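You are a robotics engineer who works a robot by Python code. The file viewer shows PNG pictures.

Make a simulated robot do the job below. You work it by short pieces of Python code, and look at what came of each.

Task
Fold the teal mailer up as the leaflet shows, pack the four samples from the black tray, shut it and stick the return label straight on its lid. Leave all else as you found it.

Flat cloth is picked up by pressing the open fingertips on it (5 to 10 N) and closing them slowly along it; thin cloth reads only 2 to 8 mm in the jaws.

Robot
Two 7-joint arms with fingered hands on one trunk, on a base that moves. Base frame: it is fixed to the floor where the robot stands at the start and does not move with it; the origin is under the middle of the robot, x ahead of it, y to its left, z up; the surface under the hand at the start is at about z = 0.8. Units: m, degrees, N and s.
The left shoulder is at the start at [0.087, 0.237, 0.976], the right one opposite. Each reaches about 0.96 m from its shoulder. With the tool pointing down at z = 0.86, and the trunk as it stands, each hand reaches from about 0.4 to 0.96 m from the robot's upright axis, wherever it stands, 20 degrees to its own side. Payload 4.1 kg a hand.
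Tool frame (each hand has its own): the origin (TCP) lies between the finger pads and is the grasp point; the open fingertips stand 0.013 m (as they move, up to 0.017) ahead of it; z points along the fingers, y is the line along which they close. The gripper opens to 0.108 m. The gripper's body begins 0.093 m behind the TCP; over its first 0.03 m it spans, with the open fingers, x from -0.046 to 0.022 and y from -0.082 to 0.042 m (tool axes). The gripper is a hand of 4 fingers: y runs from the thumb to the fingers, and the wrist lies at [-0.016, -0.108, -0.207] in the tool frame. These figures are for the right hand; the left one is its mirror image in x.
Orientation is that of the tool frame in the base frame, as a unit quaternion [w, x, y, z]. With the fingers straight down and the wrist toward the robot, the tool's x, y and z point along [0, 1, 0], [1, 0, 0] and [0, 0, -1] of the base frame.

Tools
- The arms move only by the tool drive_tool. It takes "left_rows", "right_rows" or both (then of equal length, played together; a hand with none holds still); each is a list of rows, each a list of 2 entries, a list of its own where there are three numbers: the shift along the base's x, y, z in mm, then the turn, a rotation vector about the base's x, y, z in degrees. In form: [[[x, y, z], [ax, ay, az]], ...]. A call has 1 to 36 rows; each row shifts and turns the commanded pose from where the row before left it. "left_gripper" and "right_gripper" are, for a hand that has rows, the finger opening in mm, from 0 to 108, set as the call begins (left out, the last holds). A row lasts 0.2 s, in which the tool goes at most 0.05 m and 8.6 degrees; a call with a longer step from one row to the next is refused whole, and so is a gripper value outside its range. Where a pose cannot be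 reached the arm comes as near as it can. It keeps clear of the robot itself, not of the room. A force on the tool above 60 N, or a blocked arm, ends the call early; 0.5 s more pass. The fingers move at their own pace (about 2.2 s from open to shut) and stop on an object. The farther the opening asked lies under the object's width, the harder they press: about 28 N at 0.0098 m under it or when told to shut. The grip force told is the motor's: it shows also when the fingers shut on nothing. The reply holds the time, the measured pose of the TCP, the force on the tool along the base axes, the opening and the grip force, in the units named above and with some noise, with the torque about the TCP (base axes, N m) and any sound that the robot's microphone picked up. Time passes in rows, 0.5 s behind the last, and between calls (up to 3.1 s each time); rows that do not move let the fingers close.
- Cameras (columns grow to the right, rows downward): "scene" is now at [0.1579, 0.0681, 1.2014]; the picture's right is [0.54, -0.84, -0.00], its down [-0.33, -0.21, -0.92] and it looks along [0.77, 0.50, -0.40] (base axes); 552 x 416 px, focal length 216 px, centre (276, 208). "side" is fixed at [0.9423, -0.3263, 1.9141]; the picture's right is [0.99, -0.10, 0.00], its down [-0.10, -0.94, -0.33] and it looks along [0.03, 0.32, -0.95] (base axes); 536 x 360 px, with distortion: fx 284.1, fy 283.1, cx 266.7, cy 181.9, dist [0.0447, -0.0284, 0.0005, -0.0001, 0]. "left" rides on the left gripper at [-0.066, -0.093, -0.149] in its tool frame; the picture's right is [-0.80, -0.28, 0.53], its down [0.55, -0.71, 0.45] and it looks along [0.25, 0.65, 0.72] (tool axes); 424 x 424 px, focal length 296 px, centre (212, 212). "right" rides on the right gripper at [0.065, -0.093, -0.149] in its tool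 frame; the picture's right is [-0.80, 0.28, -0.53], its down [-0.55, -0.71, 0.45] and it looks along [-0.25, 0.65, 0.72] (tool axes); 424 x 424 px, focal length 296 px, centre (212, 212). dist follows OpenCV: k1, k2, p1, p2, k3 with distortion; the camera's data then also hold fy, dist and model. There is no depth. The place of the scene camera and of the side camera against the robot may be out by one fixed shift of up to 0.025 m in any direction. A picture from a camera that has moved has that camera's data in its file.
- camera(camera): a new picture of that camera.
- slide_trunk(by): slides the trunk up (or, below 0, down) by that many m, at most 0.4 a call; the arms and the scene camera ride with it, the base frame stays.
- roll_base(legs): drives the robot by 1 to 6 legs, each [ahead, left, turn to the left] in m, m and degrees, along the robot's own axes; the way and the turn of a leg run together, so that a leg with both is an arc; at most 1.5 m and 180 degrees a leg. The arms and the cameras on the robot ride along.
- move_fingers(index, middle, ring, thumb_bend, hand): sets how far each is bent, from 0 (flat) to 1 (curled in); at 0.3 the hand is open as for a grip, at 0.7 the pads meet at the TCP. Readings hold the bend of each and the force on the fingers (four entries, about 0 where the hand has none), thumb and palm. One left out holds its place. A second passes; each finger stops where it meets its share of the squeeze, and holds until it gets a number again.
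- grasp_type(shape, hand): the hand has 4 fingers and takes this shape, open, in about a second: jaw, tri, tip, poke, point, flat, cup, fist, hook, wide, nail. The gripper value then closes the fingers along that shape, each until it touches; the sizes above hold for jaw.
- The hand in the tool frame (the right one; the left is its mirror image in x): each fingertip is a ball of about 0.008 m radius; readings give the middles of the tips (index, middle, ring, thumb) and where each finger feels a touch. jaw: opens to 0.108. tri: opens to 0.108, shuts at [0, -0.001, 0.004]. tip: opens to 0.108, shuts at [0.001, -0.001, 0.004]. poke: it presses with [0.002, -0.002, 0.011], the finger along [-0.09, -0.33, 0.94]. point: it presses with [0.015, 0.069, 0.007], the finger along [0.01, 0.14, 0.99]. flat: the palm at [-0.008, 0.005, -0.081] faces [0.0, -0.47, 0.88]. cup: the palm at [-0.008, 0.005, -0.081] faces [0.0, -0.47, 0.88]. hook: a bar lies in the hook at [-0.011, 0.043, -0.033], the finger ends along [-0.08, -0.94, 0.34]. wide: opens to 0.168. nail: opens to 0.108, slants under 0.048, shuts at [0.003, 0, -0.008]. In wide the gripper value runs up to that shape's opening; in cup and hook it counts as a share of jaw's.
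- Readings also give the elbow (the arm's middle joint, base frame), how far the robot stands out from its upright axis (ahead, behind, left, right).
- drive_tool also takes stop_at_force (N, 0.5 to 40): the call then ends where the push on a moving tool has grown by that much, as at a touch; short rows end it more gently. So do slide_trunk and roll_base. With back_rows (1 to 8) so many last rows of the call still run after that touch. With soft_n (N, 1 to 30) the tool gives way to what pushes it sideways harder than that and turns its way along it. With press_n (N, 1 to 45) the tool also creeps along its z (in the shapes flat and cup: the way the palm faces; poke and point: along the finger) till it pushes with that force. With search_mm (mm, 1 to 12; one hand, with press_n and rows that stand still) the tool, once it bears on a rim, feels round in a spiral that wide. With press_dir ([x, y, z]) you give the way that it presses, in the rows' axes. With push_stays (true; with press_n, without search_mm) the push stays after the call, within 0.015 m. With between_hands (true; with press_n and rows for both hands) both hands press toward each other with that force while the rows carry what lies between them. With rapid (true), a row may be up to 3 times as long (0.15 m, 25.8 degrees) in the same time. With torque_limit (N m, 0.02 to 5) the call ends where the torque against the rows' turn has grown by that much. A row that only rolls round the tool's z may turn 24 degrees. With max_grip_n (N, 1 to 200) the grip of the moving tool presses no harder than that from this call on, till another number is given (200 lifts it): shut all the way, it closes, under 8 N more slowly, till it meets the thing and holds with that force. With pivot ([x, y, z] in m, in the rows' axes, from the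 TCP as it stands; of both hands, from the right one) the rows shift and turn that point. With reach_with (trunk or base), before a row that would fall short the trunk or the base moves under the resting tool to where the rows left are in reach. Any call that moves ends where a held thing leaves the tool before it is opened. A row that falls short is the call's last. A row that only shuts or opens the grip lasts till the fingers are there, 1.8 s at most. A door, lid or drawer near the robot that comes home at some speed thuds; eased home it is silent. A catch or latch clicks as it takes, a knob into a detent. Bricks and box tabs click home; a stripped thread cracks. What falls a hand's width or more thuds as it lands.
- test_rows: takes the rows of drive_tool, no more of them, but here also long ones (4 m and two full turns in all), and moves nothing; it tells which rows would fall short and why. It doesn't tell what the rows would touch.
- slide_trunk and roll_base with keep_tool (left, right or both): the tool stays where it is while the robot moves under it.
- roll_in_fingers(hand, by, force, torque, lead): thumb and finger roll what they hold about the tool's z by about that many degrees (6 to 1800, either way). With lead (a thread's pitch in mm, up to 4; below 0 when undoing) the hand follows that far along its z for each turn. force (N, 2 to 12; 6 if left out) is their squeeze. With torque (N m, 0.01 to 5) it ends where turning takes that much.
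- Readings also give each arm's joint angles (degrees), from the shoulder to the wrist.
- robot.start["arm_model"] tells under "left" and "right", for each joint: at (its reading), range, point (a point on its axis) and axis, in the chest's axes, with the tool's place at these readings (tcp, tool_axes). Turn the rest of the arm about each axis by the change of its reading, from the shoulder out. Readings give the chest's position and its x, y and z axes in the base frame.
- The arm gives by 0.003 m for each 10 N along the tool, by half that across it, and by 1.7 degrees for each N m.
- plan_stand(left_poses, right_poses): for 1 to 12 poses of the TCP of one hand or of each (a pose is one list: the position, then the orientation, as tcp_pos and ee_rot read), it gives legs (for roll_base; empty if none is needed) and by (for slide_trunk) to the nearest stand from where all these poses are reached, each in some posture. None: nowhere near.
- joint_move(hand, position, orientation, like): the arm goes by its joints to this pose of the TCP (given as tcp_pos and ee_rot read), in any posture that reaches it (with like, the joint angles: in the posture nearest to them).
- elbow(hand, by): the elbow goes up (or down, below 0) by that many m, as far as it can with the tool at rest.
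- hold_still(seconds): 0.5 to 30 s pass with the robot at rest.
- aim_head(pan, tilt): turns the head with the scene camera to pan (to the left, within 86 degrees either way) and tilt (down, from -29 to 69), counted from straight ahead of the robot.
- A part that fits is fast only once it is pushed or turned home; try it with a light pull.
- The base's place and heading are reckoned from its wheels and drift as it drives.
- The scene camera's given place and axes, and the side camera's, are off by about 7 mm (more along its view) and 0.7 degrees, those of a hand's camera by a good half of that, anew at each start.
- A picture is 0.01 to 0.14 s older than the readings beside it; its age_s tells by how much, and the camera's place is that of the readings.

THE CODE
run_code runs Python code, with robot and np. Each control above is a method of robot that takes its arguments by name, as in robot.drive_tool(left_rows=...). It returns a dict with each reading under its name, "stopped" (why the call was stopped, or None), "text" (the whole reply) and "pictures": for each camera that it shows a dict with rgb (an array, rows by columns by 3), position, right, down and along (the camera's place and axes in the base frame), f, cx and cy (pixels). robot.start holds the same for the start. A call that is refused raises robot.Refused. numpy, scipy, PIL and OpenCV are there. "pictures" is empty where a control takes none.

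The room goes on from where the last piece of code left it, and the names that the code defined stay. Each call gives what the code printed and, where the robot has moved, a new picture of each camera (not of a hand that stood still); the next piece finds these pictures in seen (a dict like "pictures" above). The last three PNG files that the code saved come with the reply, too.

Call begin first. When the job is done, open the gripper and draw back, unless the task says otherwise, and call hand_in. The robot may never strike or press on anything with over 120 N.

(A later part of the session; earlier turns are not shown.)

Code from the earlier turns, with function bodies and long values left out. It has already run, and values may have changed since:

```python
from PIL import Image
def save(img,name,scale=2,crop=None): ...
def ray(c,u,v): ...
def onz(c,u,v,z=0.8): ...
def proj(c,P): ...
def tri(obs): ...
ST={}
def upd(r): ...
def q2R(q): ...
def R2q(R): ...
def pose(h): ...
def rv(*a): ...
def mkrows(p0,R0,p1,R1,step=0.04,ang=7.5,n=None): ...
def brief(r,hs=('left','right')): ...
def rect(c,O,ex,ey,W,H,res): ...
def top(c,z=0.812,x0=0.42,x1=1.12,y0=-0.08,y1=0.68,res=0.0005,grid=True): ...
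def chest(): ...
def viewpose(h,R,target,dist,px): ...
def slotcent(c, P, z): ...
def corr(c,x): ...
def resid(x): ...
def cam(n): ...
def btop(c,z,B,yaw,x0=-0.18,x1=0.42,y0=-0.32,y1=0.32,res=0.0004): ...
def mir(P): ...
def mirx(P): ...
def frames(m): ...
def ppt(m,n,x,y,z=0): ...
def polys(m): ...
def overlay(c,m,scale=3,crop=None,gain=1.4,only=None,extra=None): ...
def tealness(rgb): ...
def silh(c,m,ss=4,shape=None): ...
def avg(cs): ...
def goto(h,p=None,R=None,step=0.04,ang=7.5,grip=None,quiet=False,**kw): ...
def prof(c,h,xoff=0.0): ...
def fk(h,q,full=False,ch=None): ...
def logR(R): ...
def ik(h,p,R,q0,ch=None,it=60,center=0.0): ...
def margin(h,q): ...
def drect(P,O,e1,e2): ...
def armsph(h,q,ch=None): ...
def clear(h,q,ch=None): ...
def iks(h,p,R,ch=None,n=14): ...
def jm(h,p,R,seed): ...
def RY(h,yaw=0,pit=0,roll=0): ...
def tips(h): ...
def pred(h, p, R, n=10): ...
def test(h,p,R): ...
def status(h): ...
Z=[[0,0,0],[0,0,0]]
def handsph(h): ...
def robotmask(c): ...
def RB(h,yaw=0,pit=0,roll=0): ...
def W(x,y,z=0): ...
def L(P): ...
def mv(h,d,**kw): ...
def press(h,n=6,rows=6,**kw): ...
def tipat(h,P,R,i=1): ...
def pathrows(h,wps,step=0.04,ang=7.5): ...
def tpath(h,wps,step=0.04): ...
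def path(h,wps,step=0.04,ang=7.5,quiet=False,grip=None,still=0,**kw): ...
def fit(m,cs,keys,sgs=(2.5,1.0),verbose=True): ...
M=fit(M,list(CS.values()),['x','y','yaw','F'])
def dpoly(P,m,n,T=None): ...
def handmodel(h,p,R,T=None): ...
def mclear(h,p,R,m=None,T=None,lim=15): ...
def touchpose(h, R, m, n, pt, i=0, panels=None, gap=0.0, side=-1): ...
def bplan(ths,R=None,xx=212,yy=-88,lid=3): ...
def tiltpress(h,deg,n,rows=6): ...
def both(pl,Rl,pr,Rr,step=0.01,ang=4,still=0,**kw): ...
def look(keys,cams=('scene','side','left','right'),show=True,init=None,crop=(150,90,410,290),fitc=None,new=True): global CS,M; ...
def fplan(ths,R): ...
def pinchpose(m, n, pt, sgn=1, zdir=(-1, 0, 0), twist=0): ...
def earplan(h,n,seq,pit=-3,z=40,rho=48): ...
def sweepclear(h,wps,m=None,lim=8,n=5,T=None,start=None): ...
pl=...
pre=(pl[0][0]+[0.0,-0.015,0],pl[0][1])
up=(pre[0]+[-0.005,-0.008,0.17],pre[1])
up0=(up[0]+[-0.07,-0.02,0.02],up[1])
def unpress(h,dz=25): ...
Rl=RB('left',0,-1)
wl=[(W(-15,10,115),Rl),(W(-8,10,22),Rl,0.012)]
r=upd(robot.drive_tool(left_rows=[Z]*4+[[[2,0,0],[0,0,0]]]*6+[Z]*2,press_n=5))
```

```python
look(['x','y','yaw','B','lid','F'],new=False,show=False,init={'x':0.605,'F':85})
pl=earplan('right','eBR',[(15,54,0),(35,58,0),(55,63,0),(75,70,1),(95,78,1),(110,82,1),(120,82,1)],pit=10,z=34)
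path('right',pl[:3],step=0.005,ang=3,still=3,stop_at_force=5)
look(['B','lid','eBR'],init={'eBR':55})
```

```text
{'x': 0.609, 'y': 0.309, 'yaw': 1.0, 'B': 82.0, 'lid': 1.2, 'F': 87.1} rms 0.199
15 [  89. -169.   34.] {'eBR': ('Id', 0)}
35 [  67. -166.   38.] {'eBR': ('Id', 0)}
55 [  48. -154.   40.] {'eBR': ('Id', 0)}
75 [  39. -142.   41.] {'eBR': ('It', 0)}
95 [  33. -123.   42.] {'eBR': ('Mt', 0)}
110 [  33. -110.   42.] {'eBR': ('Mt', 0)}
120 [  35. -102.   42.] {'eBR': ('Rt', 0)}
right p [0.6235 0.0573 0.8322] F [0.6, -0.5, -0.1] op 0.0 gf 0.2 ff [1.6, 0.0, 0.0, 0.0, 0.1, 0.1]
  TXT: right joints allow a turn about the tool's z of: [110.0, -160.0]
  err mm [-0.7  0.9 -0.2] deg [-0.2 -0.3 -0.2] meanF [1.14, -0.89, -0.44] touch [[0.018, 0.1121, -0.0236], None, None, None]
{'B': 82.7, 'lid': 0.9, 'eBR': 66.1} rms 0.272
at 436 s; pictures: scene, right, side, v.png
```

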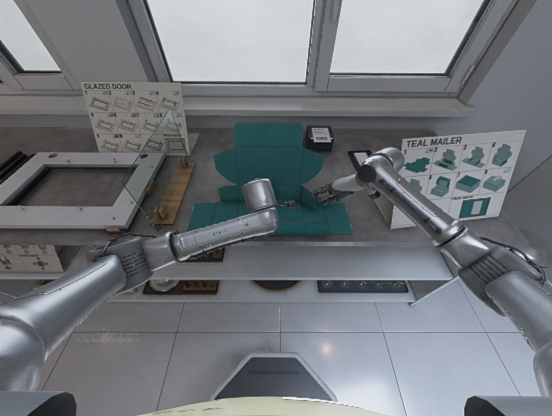

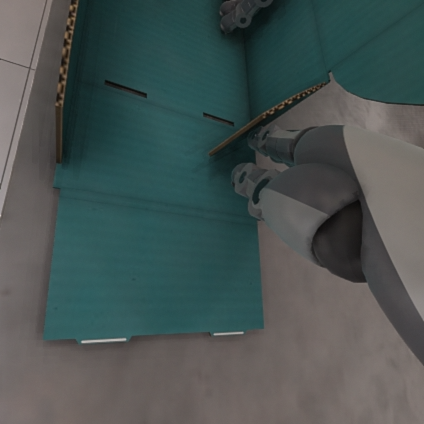

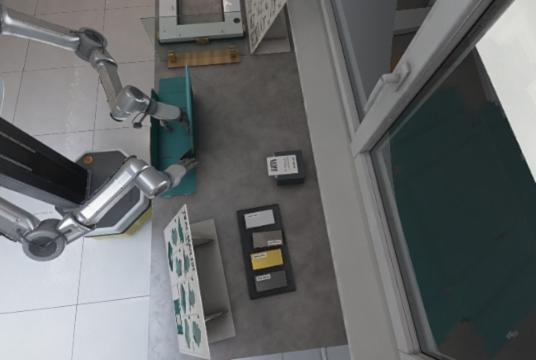

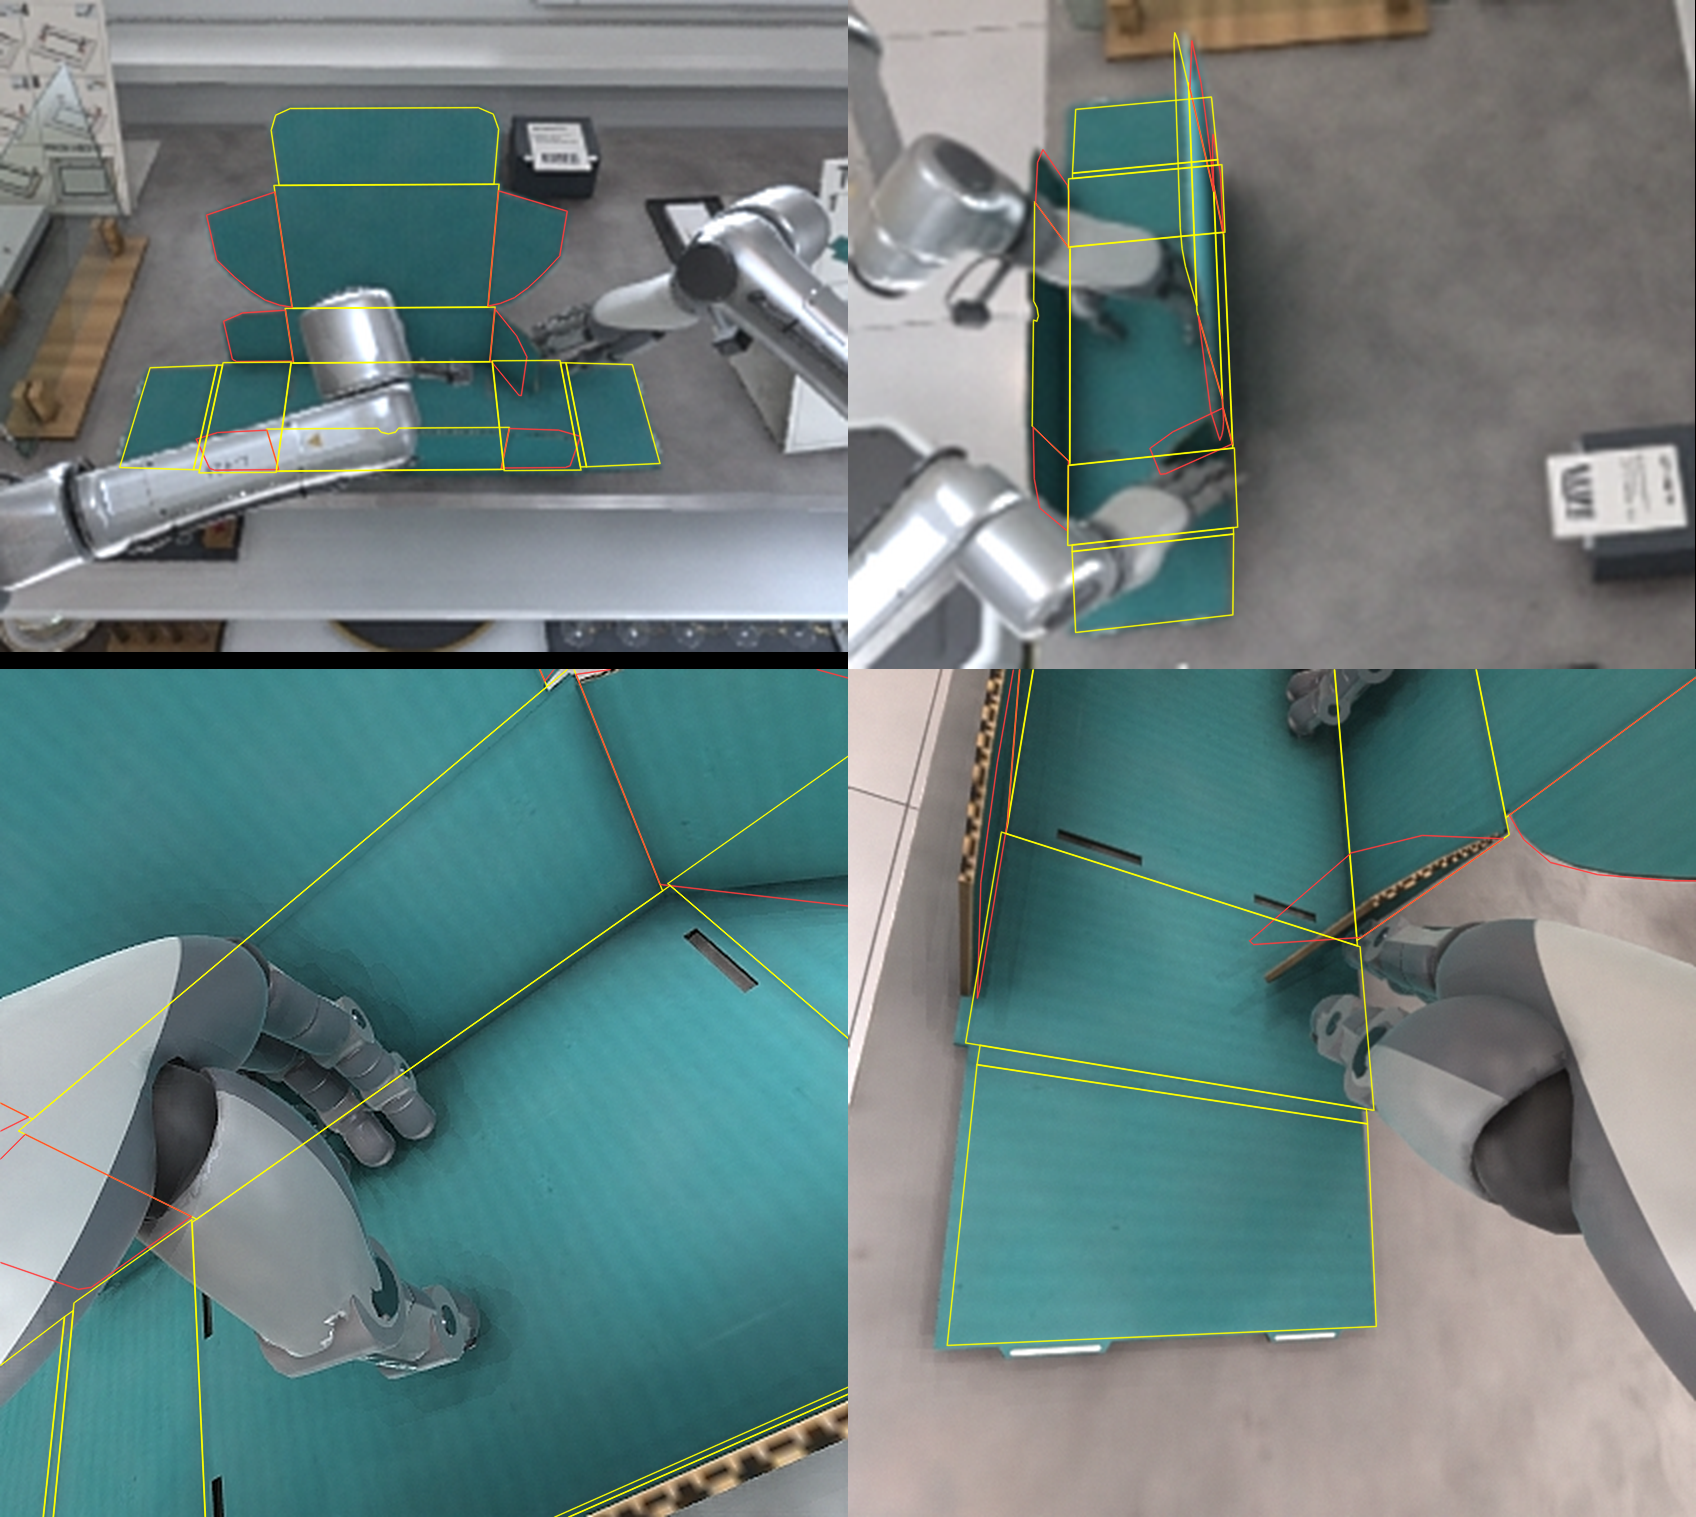

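```python
M.update(x=0.606,eBR=53)
pl=earplan('right','eBR',[(75,70,1),(95,78,1),(110,82,1),(121,82,1)],pit=10,z=34)
path('right',pl,step=0.005,ang=3,still=3,stop_at_force=5)
M['eBR']=121;look(None,cams=('left','right'));Image.open('v.png').save('w.png')
p,R=pose('right');path('right',[(p+[-0.005,-0.055,0.0],R)],step=0.006,still=1)
M['eBR']=86;look(None)
```

```text
75 [  38. -142.   41.] {'eBR': ('It', 0)}
95 [  33. -123.   42.] {'eBR': ('Mt', 0)}
110 [  33. -110.   42.] {'eBR': ('Mt', 0)}
121 [  34. -102.   41.] {'eBR': ('Rt', 0)}
right p [0.6166 0.0929 0.8408] F [0.5, -1.8, 0.5] op 0.0 gf 0.0 ff [0.1, 0.8, 0.1, 0.0, 0.0, 0.0]
  TXT: right joints allow a turn about the tool's z of: [110.0, -150.0]
  err mm [-0.4  0.8  0.3] deg [0.2 0.1 0.1] meanF [-0.29, -1.25, -0.02] touch [None, [-0.016, 0.1227, -0.0205], None, None]
right p [0.6117 0.0375 0.8407] F [0.1, -0.1, 0.1] op 0.0 gf 0.1 ff [0.0, 0.0, 0.0, 0.0, 0.1, 0.1]
  TXT: right joints allow a turn about the tool's z of: [140.0, -150.0]
  err mm [ 0.1 -0.4 -0.1] deg [-0.1  0.1 -0. ] meanF None touch None
at 442 s; pictures: scene, right, side, w.png, v.png
```

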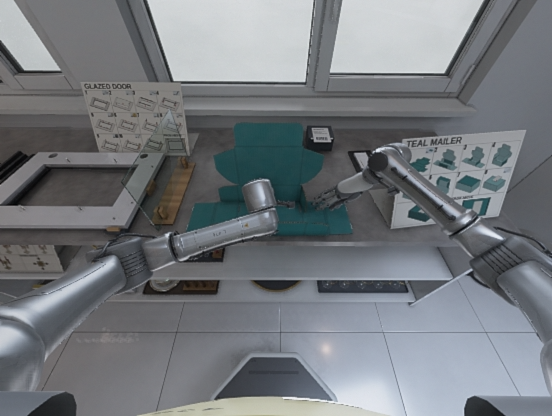

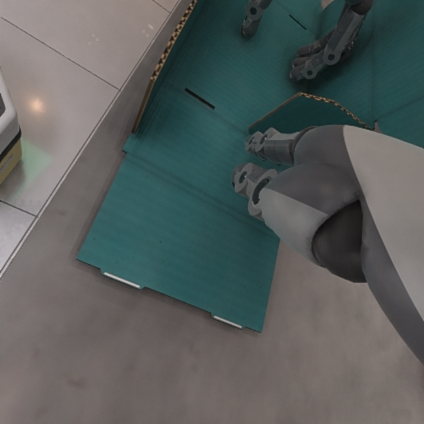

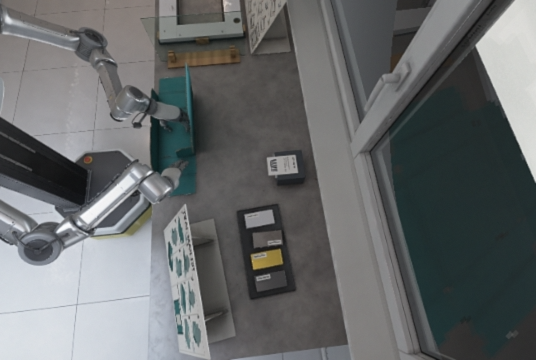

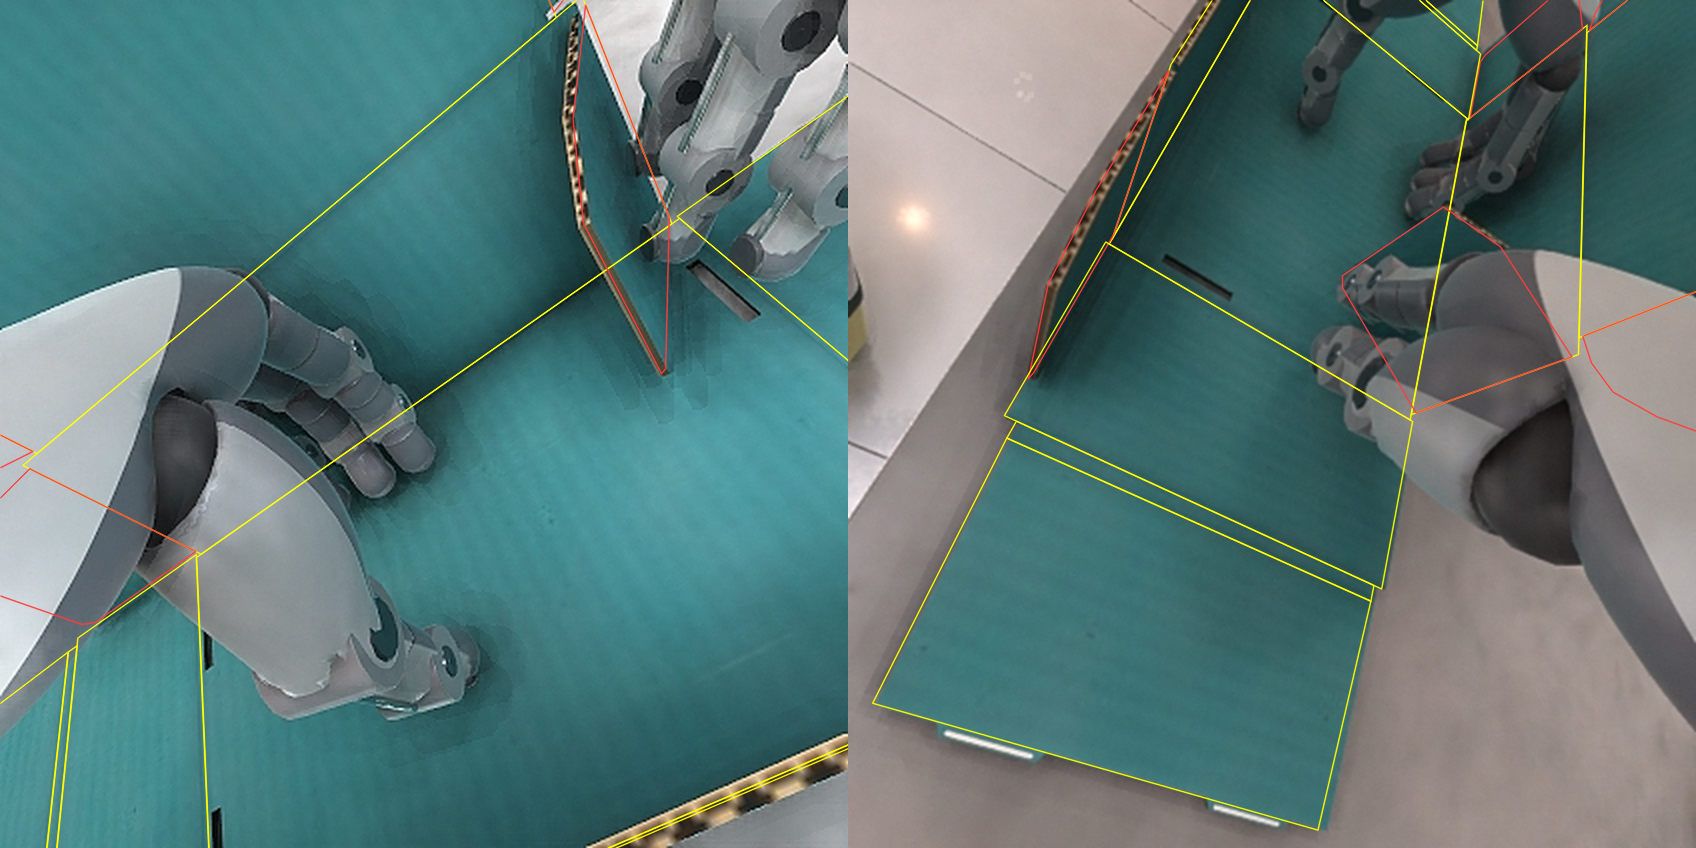

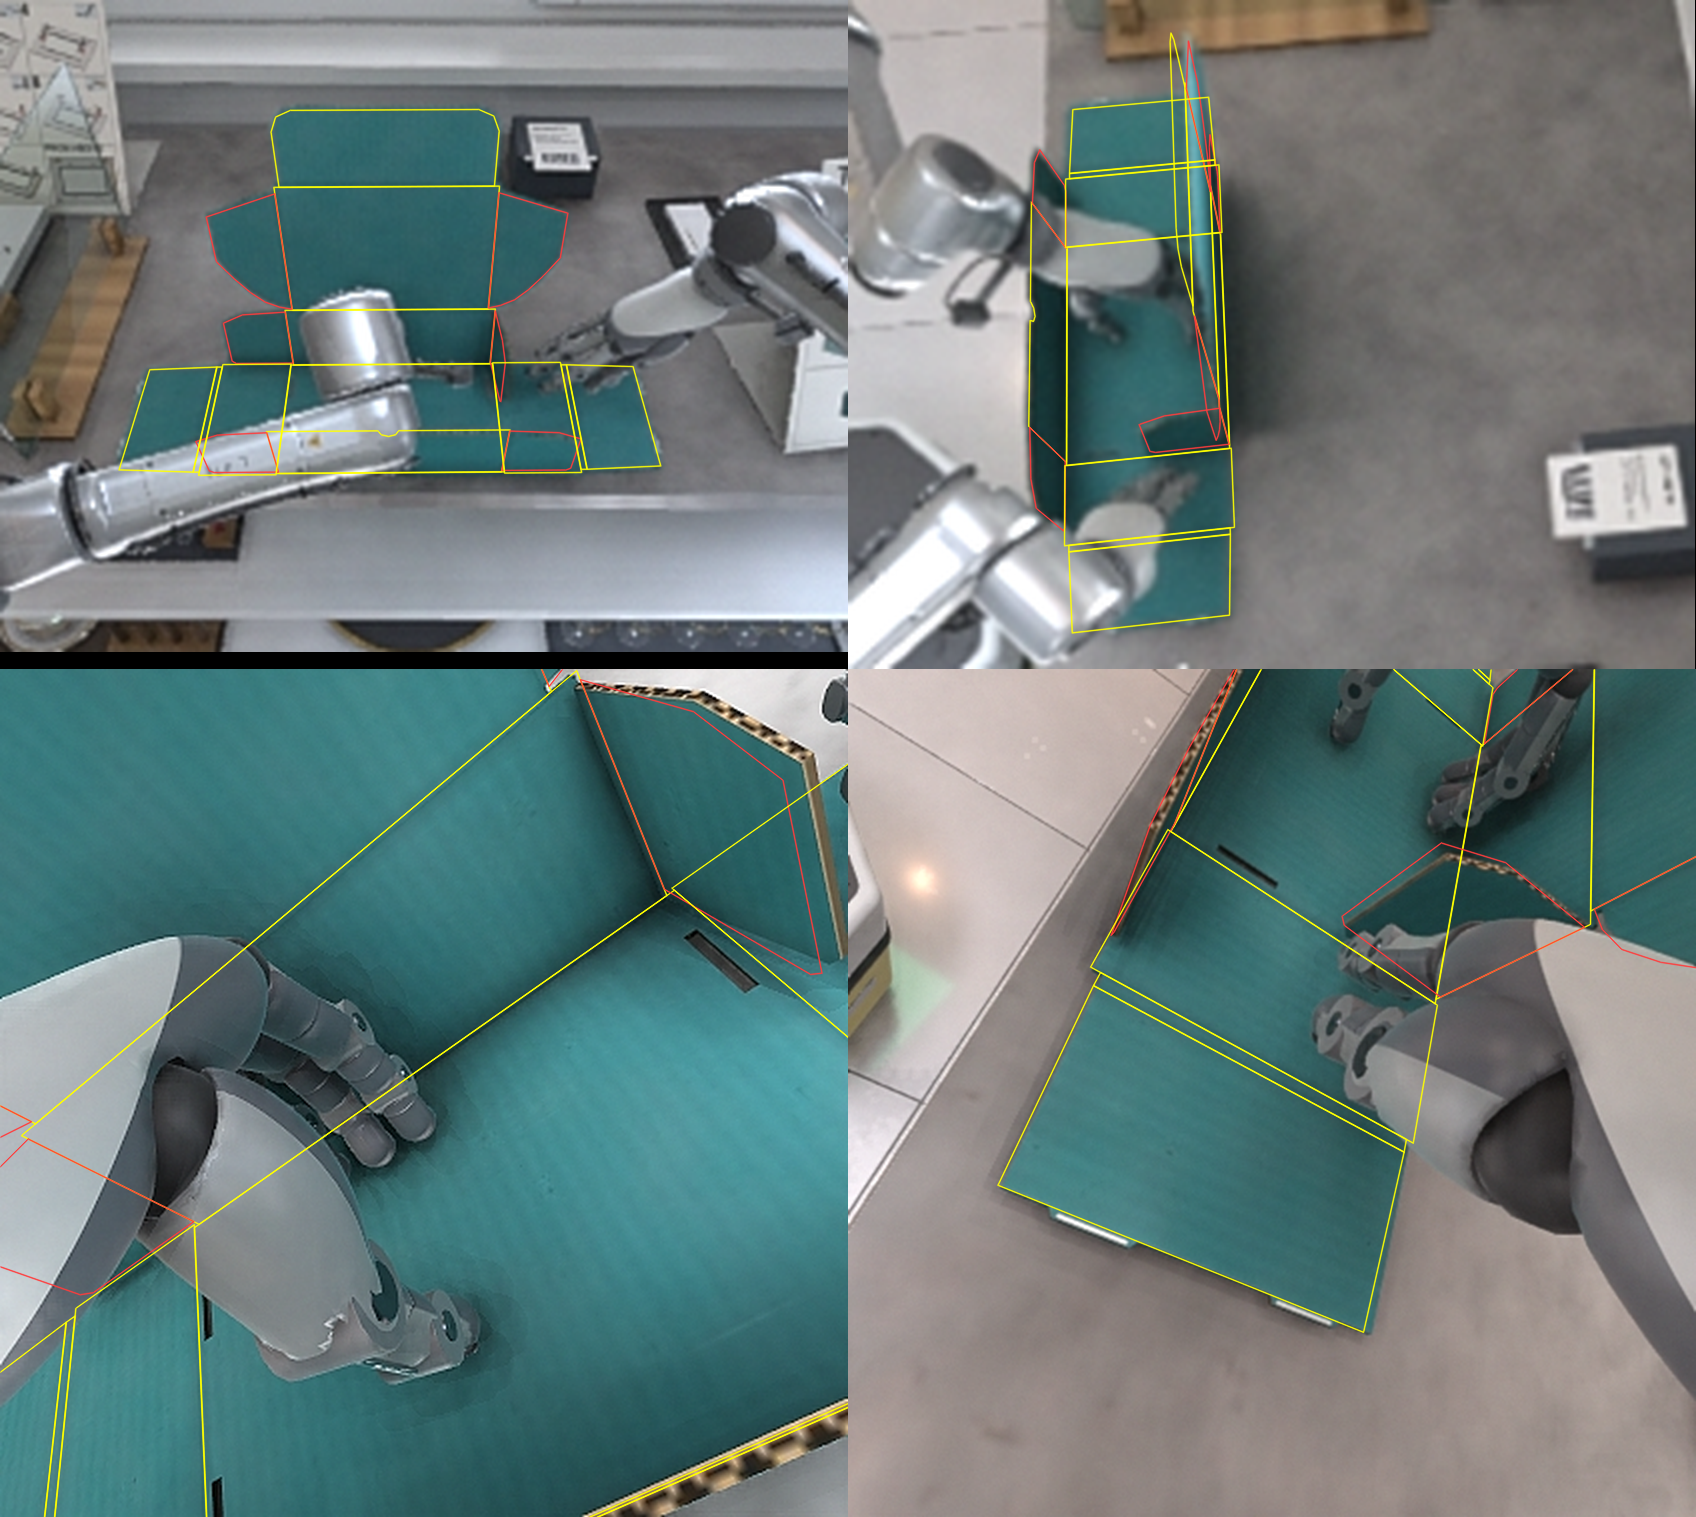

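```python
M.update(eBR=80,x=0.607)
pl=earplan('right','eFR',[(-12,25,1),(10,28,1),(30,38,1),(50,50,1),(70,62,1),(90,75,1),(108,85,1),(123,90,1)],pit=18,z=17,rho=50)
p,R=pose('right')
up=(pl[0][0]+[-0.01,-0.01,0.09],pl[0][1]);w0=(p+[-0.02,0,0.085],R)
sweepclear('right',[w0,up,pl[0]])
if tpath('right',[w0,up]+pl):
    path('right',[w0,up],quiet=True);path('right',pl[:1],step=0.012,stop_at_force=3)
    path('right',pl[1:4],step=0.005,ang=3,still=3,stop_at_force=4)
    M['eFR']=50;look(['F'])
```

```text
-12 [-105. -163.   17.] {'eFR': ('Rt', 0), 'table': ('Mt', 9)}
10 [ -79. -169.   19.] {'eFR': ('Rt', 0), 'sR': ('Mt', 7), 'table': ('Mt', 11)}
30 [ -61. -166.   20.] {'eFR': ('Mt', 0), 'sR': ('Mt', 8), 'table': ('Mt', 12)}
50 [ -45. -157.   20.] {'eFR': ('Mt', 0), 'sR': ('Mt', 9)}
70 [ -34. -144.   21.] {'eFR': ('Mt', 0), 'sR': ('Mt', 10)}
90 [ -27. -127.   21.] {'base': ('Mt', 11), 'eFR': ('Mt', 0), 'eBR': ('Rt', 9), 'sR': ('Mt', 10)}
108 [ -27. -111.   21.] {'base': ('Mt', 10), 'eFR': ('Mt', 0), 'eBR': ('Rd', 7)}
123 [ -28. -101.   21.] {'base': ('Mt', 10), 'eFR': ('It', 0), 'eBR': ('Rp', 10)}
sweep [{}, {}, {}]
right pred q [ 39.  41. -45. 101.  68. -83. -38.] err 0.0235 margin 1 {'leaflet': 0.07, 'table': 0.087}
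    every row is in reach
right p [0.3977 0.1067 0.8345] F [-0.2, 0.6, 0.1] op 0.0 gf 0.1 ff [0.0, 0.1, 0.1, 0.1, 0.1, 0.0]
  TXT: right joints allow a turn about the tool's z of: [90.0, -50.0]
  err mm [1.9 1.7 1.8] deg [0.  0.3 0.3] meanF None touch None
right p [0.4825 0.0679 0.8355] F [-0.4, -0.5, 0.3] op 0.0 gf 0.0 ff [0.0, 0.7, 0.0, 0.0, 0.1, 0.0]
  TXT: right joints allow a turn about the tool's z of: [120.0, -20.0]
  err mm [-0.2 -1.5 -0.2] deg [ 0.  -0.1 -0.3] meanF [-0.76, -0.38, -0.23] touch [None, [-0.0163, 0.1205, -0.0175], None, None]
{'F': 88.0} rms 0.229
at 456 s; pictures: scene, right, side, v.png
```

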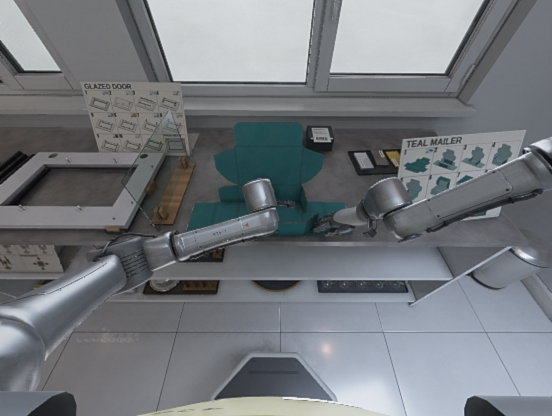

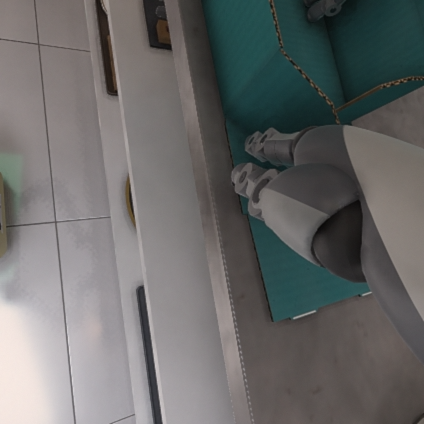

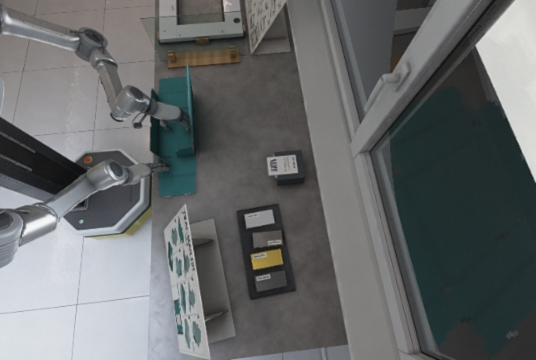

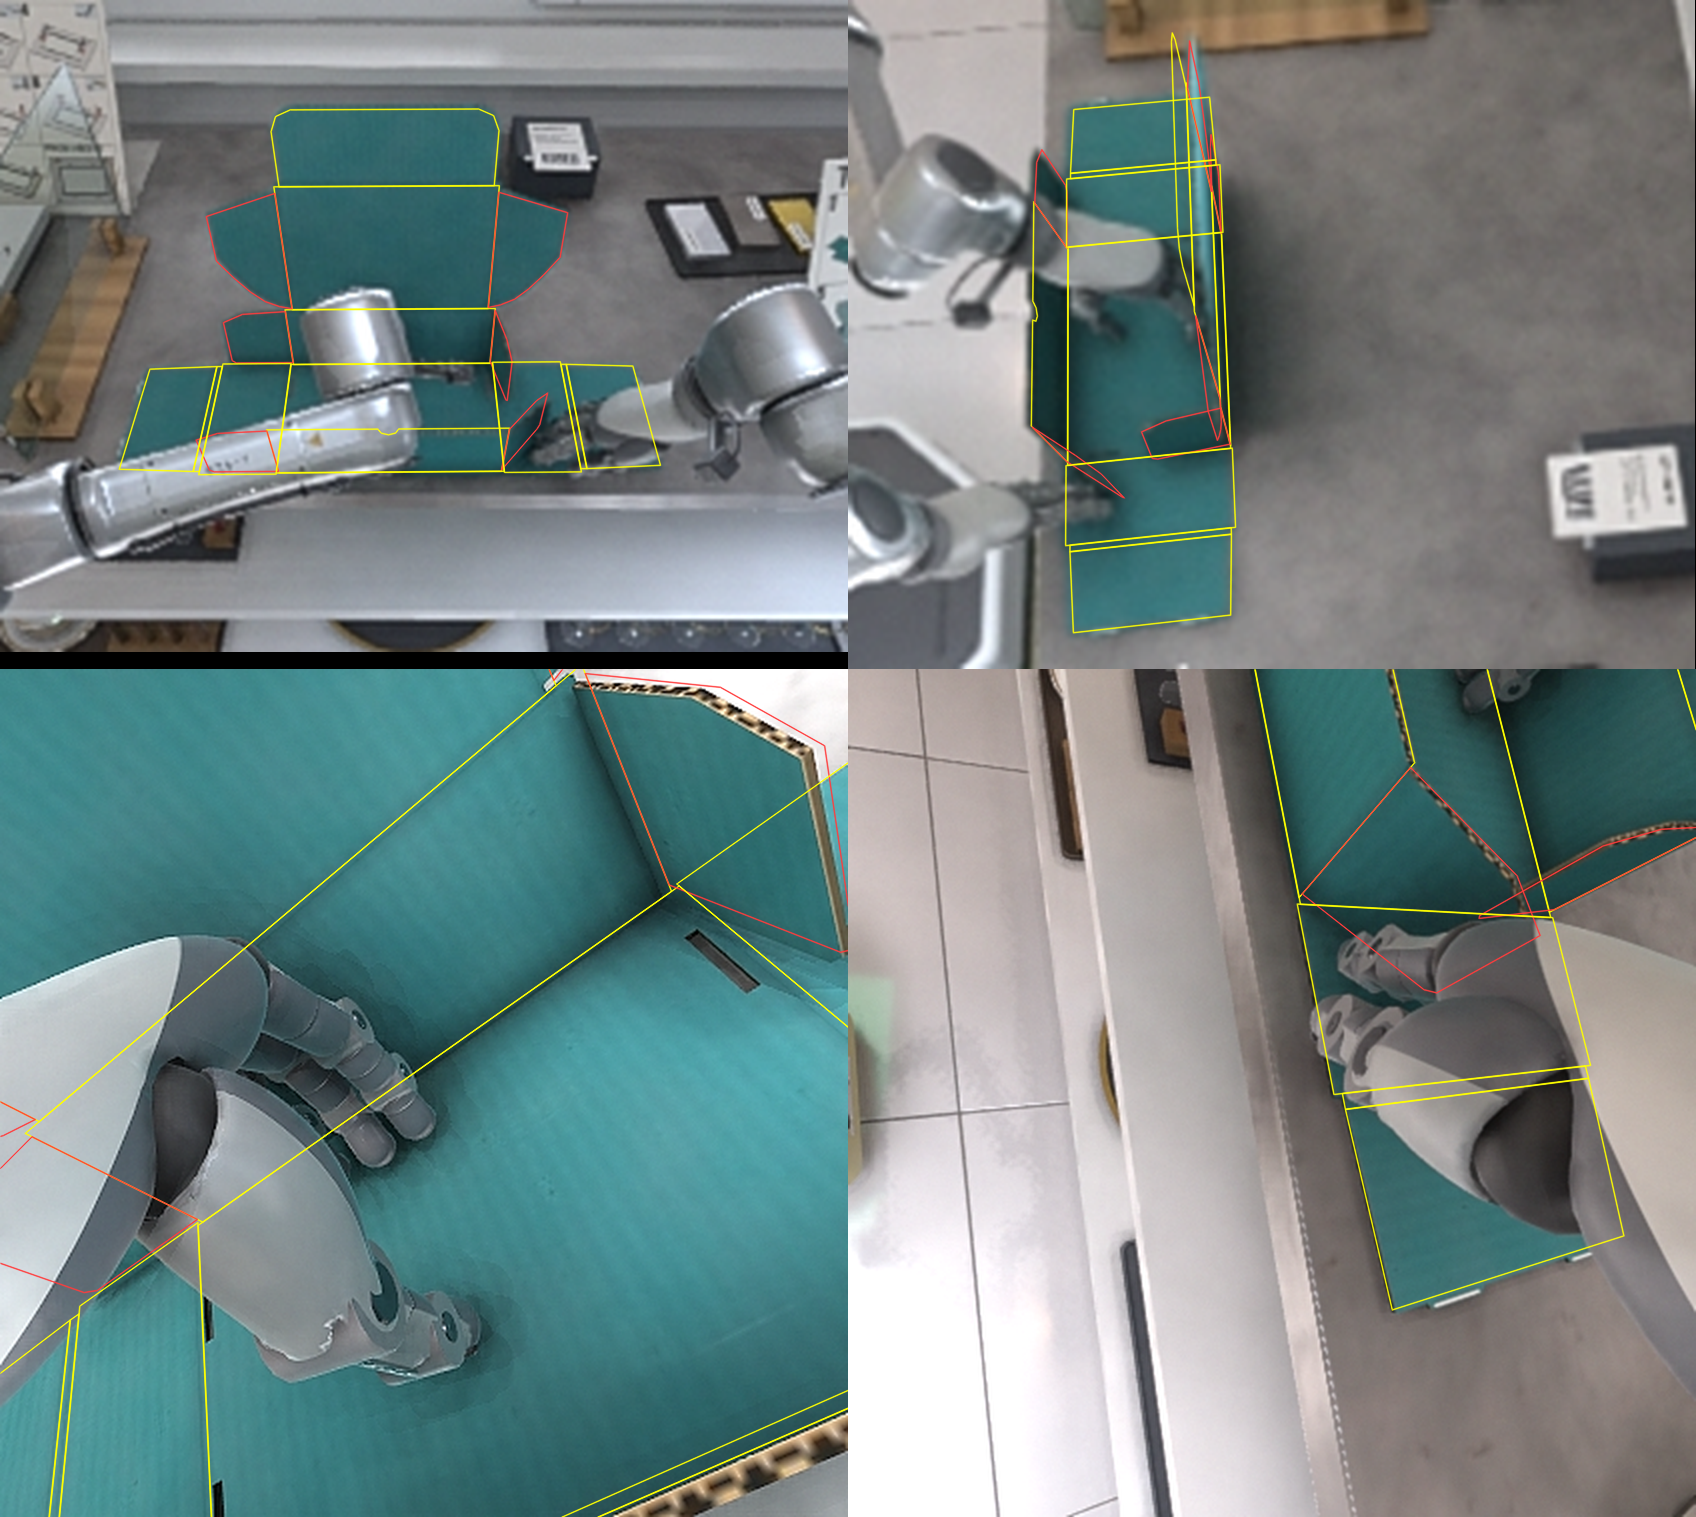

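```python
path('right',pl[4:],step=0.005,ang=3,still=3,stop_at_force=4);status('right')
p,R=pose('right');path('right',[(p+[-0.01,-0.05,0.0],R,0.006),(p+[-0.04,-0.06,0.08],RB('right',70,5))],still=1)
M['eFR']=85;look(['F'])
```

```text
right p [0.5696 0.0896 0.8359] F [-0.3, -0.2, -1.0] op 0.0 gf 0.1 ff [0.1, 0.8, 0.0, 0.0, 0.1, 0.1]
  TXT: right joints allow a turn about the tool's z of: [0.0, -140.0]
  err mm [-0.6 -2.6 -0.7] deg [0.1 0.  0. ] meanF [-0.18, -0.91, 0.13] touch [None, [-0.0077, 0.1228, -0.0204], None, None]
right q [88.0, 49.7, -118.3, 103.4, 101.3, -28.4, -32.4] elb [0.4157, -0.1278, 1.3118] {'glass': 0.522, 'rack': 0.488, 'leaflet': 0.133, 'leaflet2': 0.666, 'window': 0.532, 'table': 0.09}
right p [0.5291 0.0314 0.9157] F [0.8, -0.2, -0.1] op 0.0 gf 0.1 ff [0.0, 0.0, 0.0, 0.1, 0.0, 0.0]
  TXT: right joints allow a turn about the tool's z of: [0.0, 0.0]
  err mm [-0.5  1.8 -0.2] deg [-0.2 -0.3  0.1] meanF None touch None
{'F': 83.6} rms 0.254
at 464 s; pictures: scene, right, side, v.png
```

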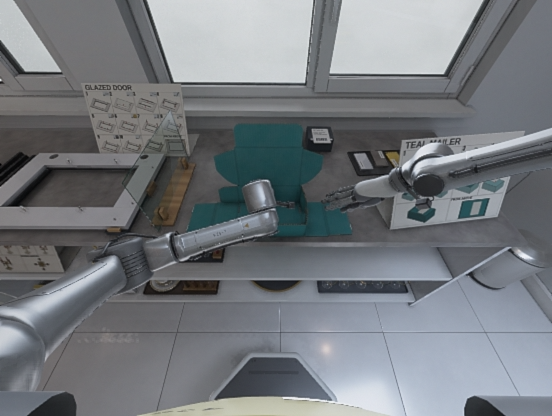

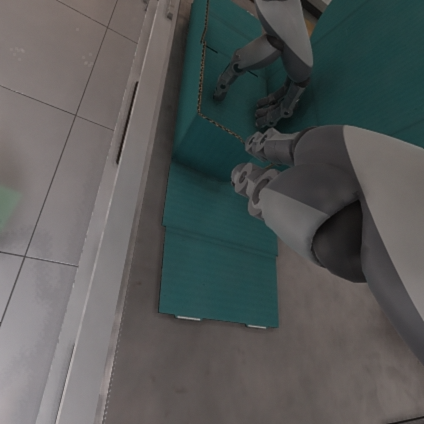

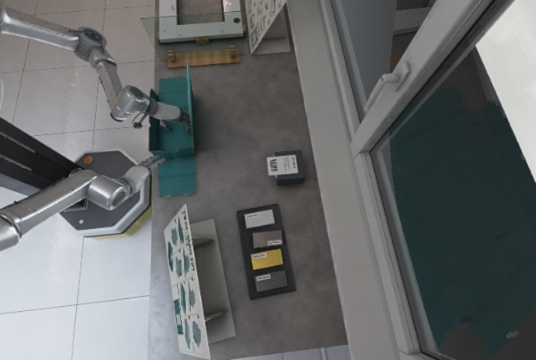

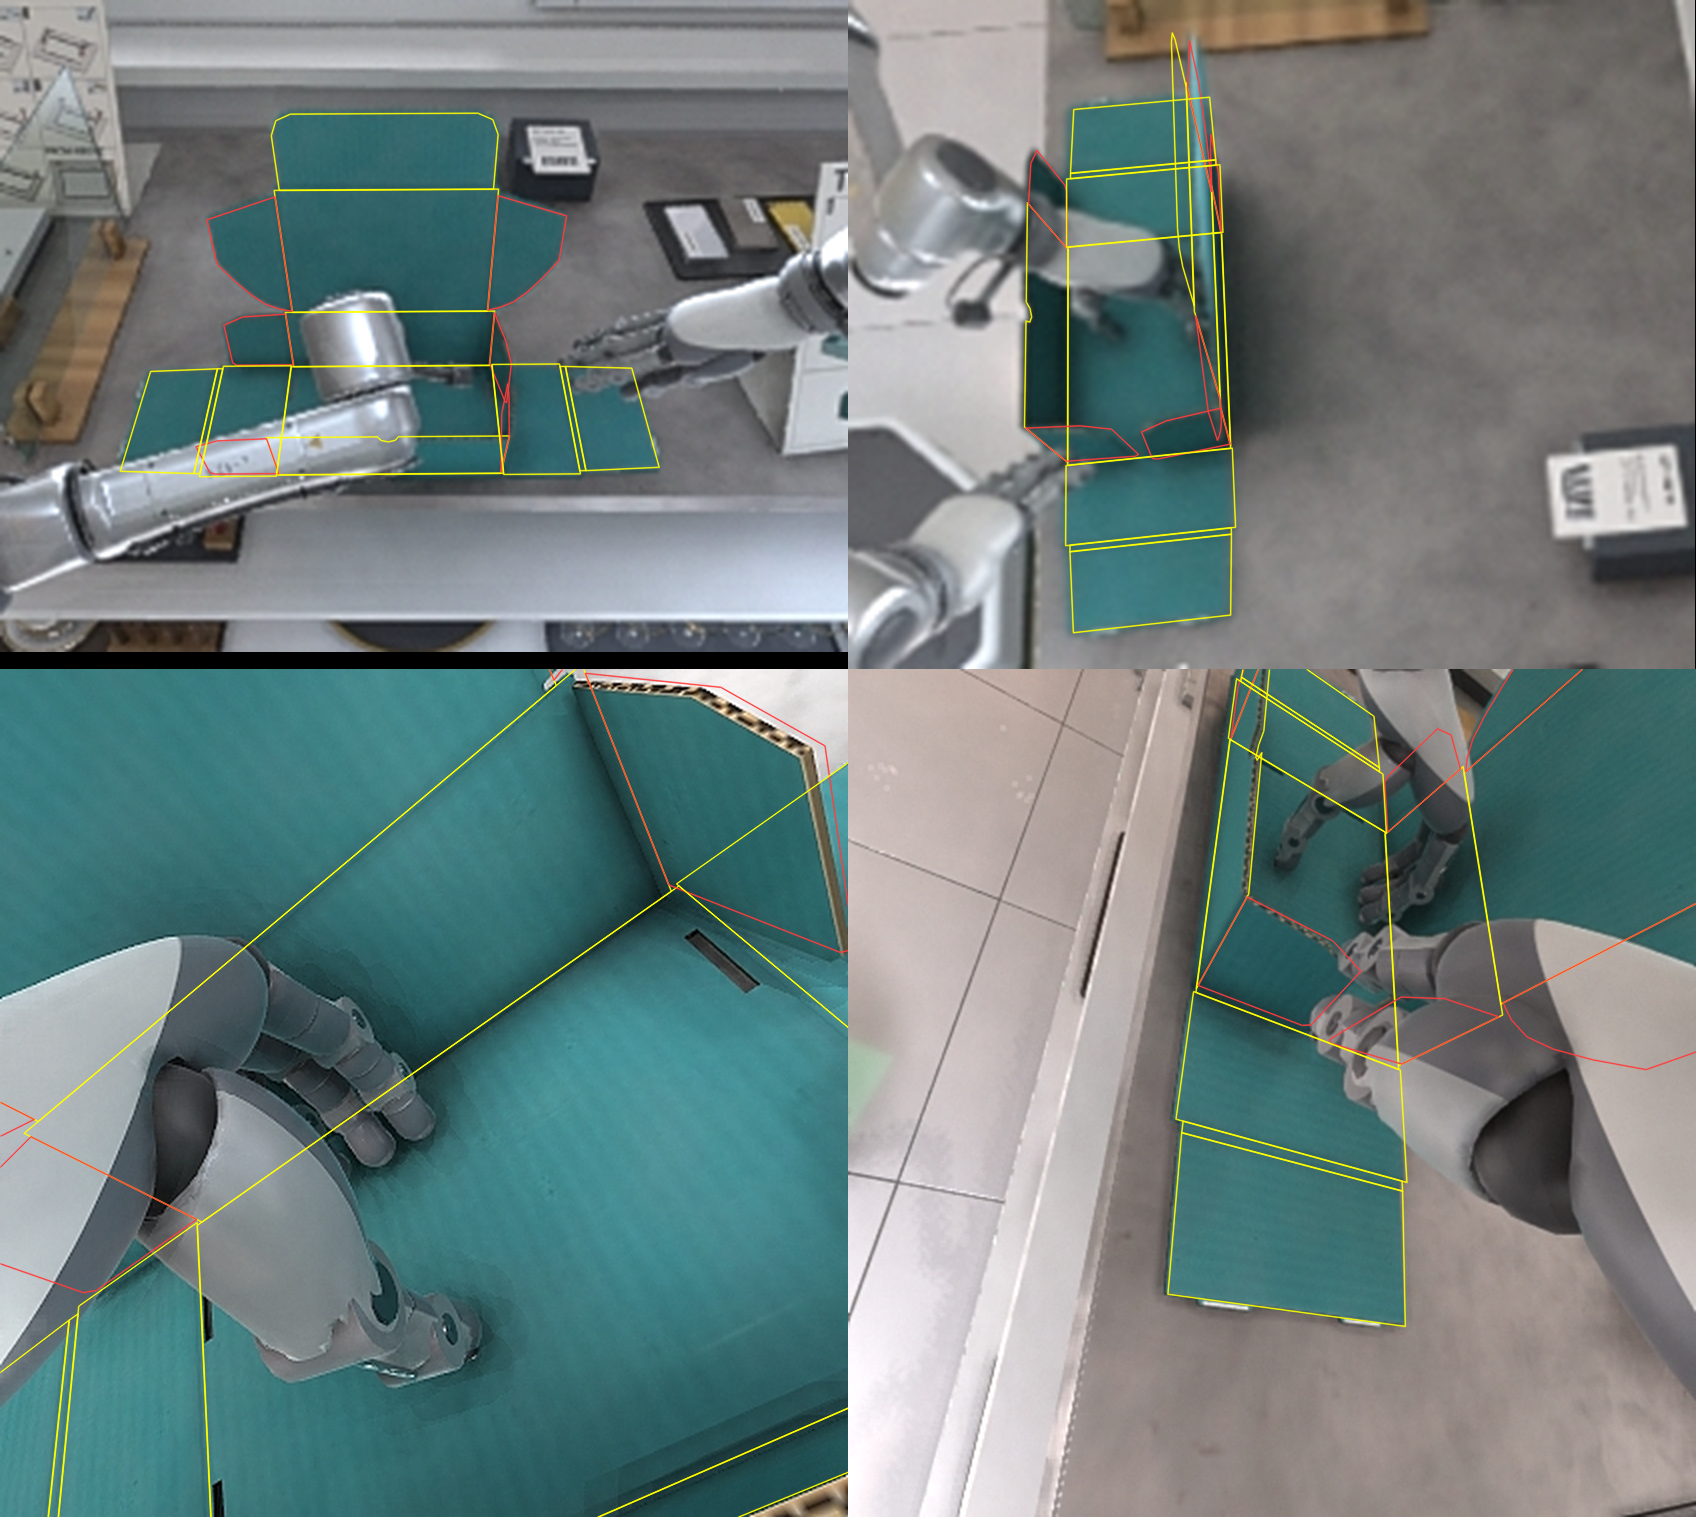

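```python
print(M)
status('left'); status('right')
look(None)
```

```text
{'x': 0.607, 'y': 0.3090404552273844, 'yaw': 1.0068722174881257, 'z': 0.8018, 'pitch': 0, 'roll': 0, 'F': 83.60584976028773, 'B': 82.67606133938187, 'lid': 0.8785362597030988, 'wR': -3, 'T': 0, 'eBR': 80, 'eFR': 85}
left q [39.5, 21.9, -62.8, 95.0, 9.3, -79.7, 73.7] elb [0.3262, 0.6149, 0.9986] {'glass': 0.169, 'rack': 0.237, 'leaflet': 0.349, 'leaflet2': 0.48, 'window': 0.504, 'table': 0.078}
right q [91.5, 71.5, -121.6, 120.0, 93.6, -16.2, -16.1] elb [0.327, -0.2296, 1.3647] {'glass': 0.608, 'rack': 0.593, 'leaflet': 0.147, 'leaflet2': 0.772, 'window': 0.591, 'table': 0.177}
at 464 s; pictures: v.png
```

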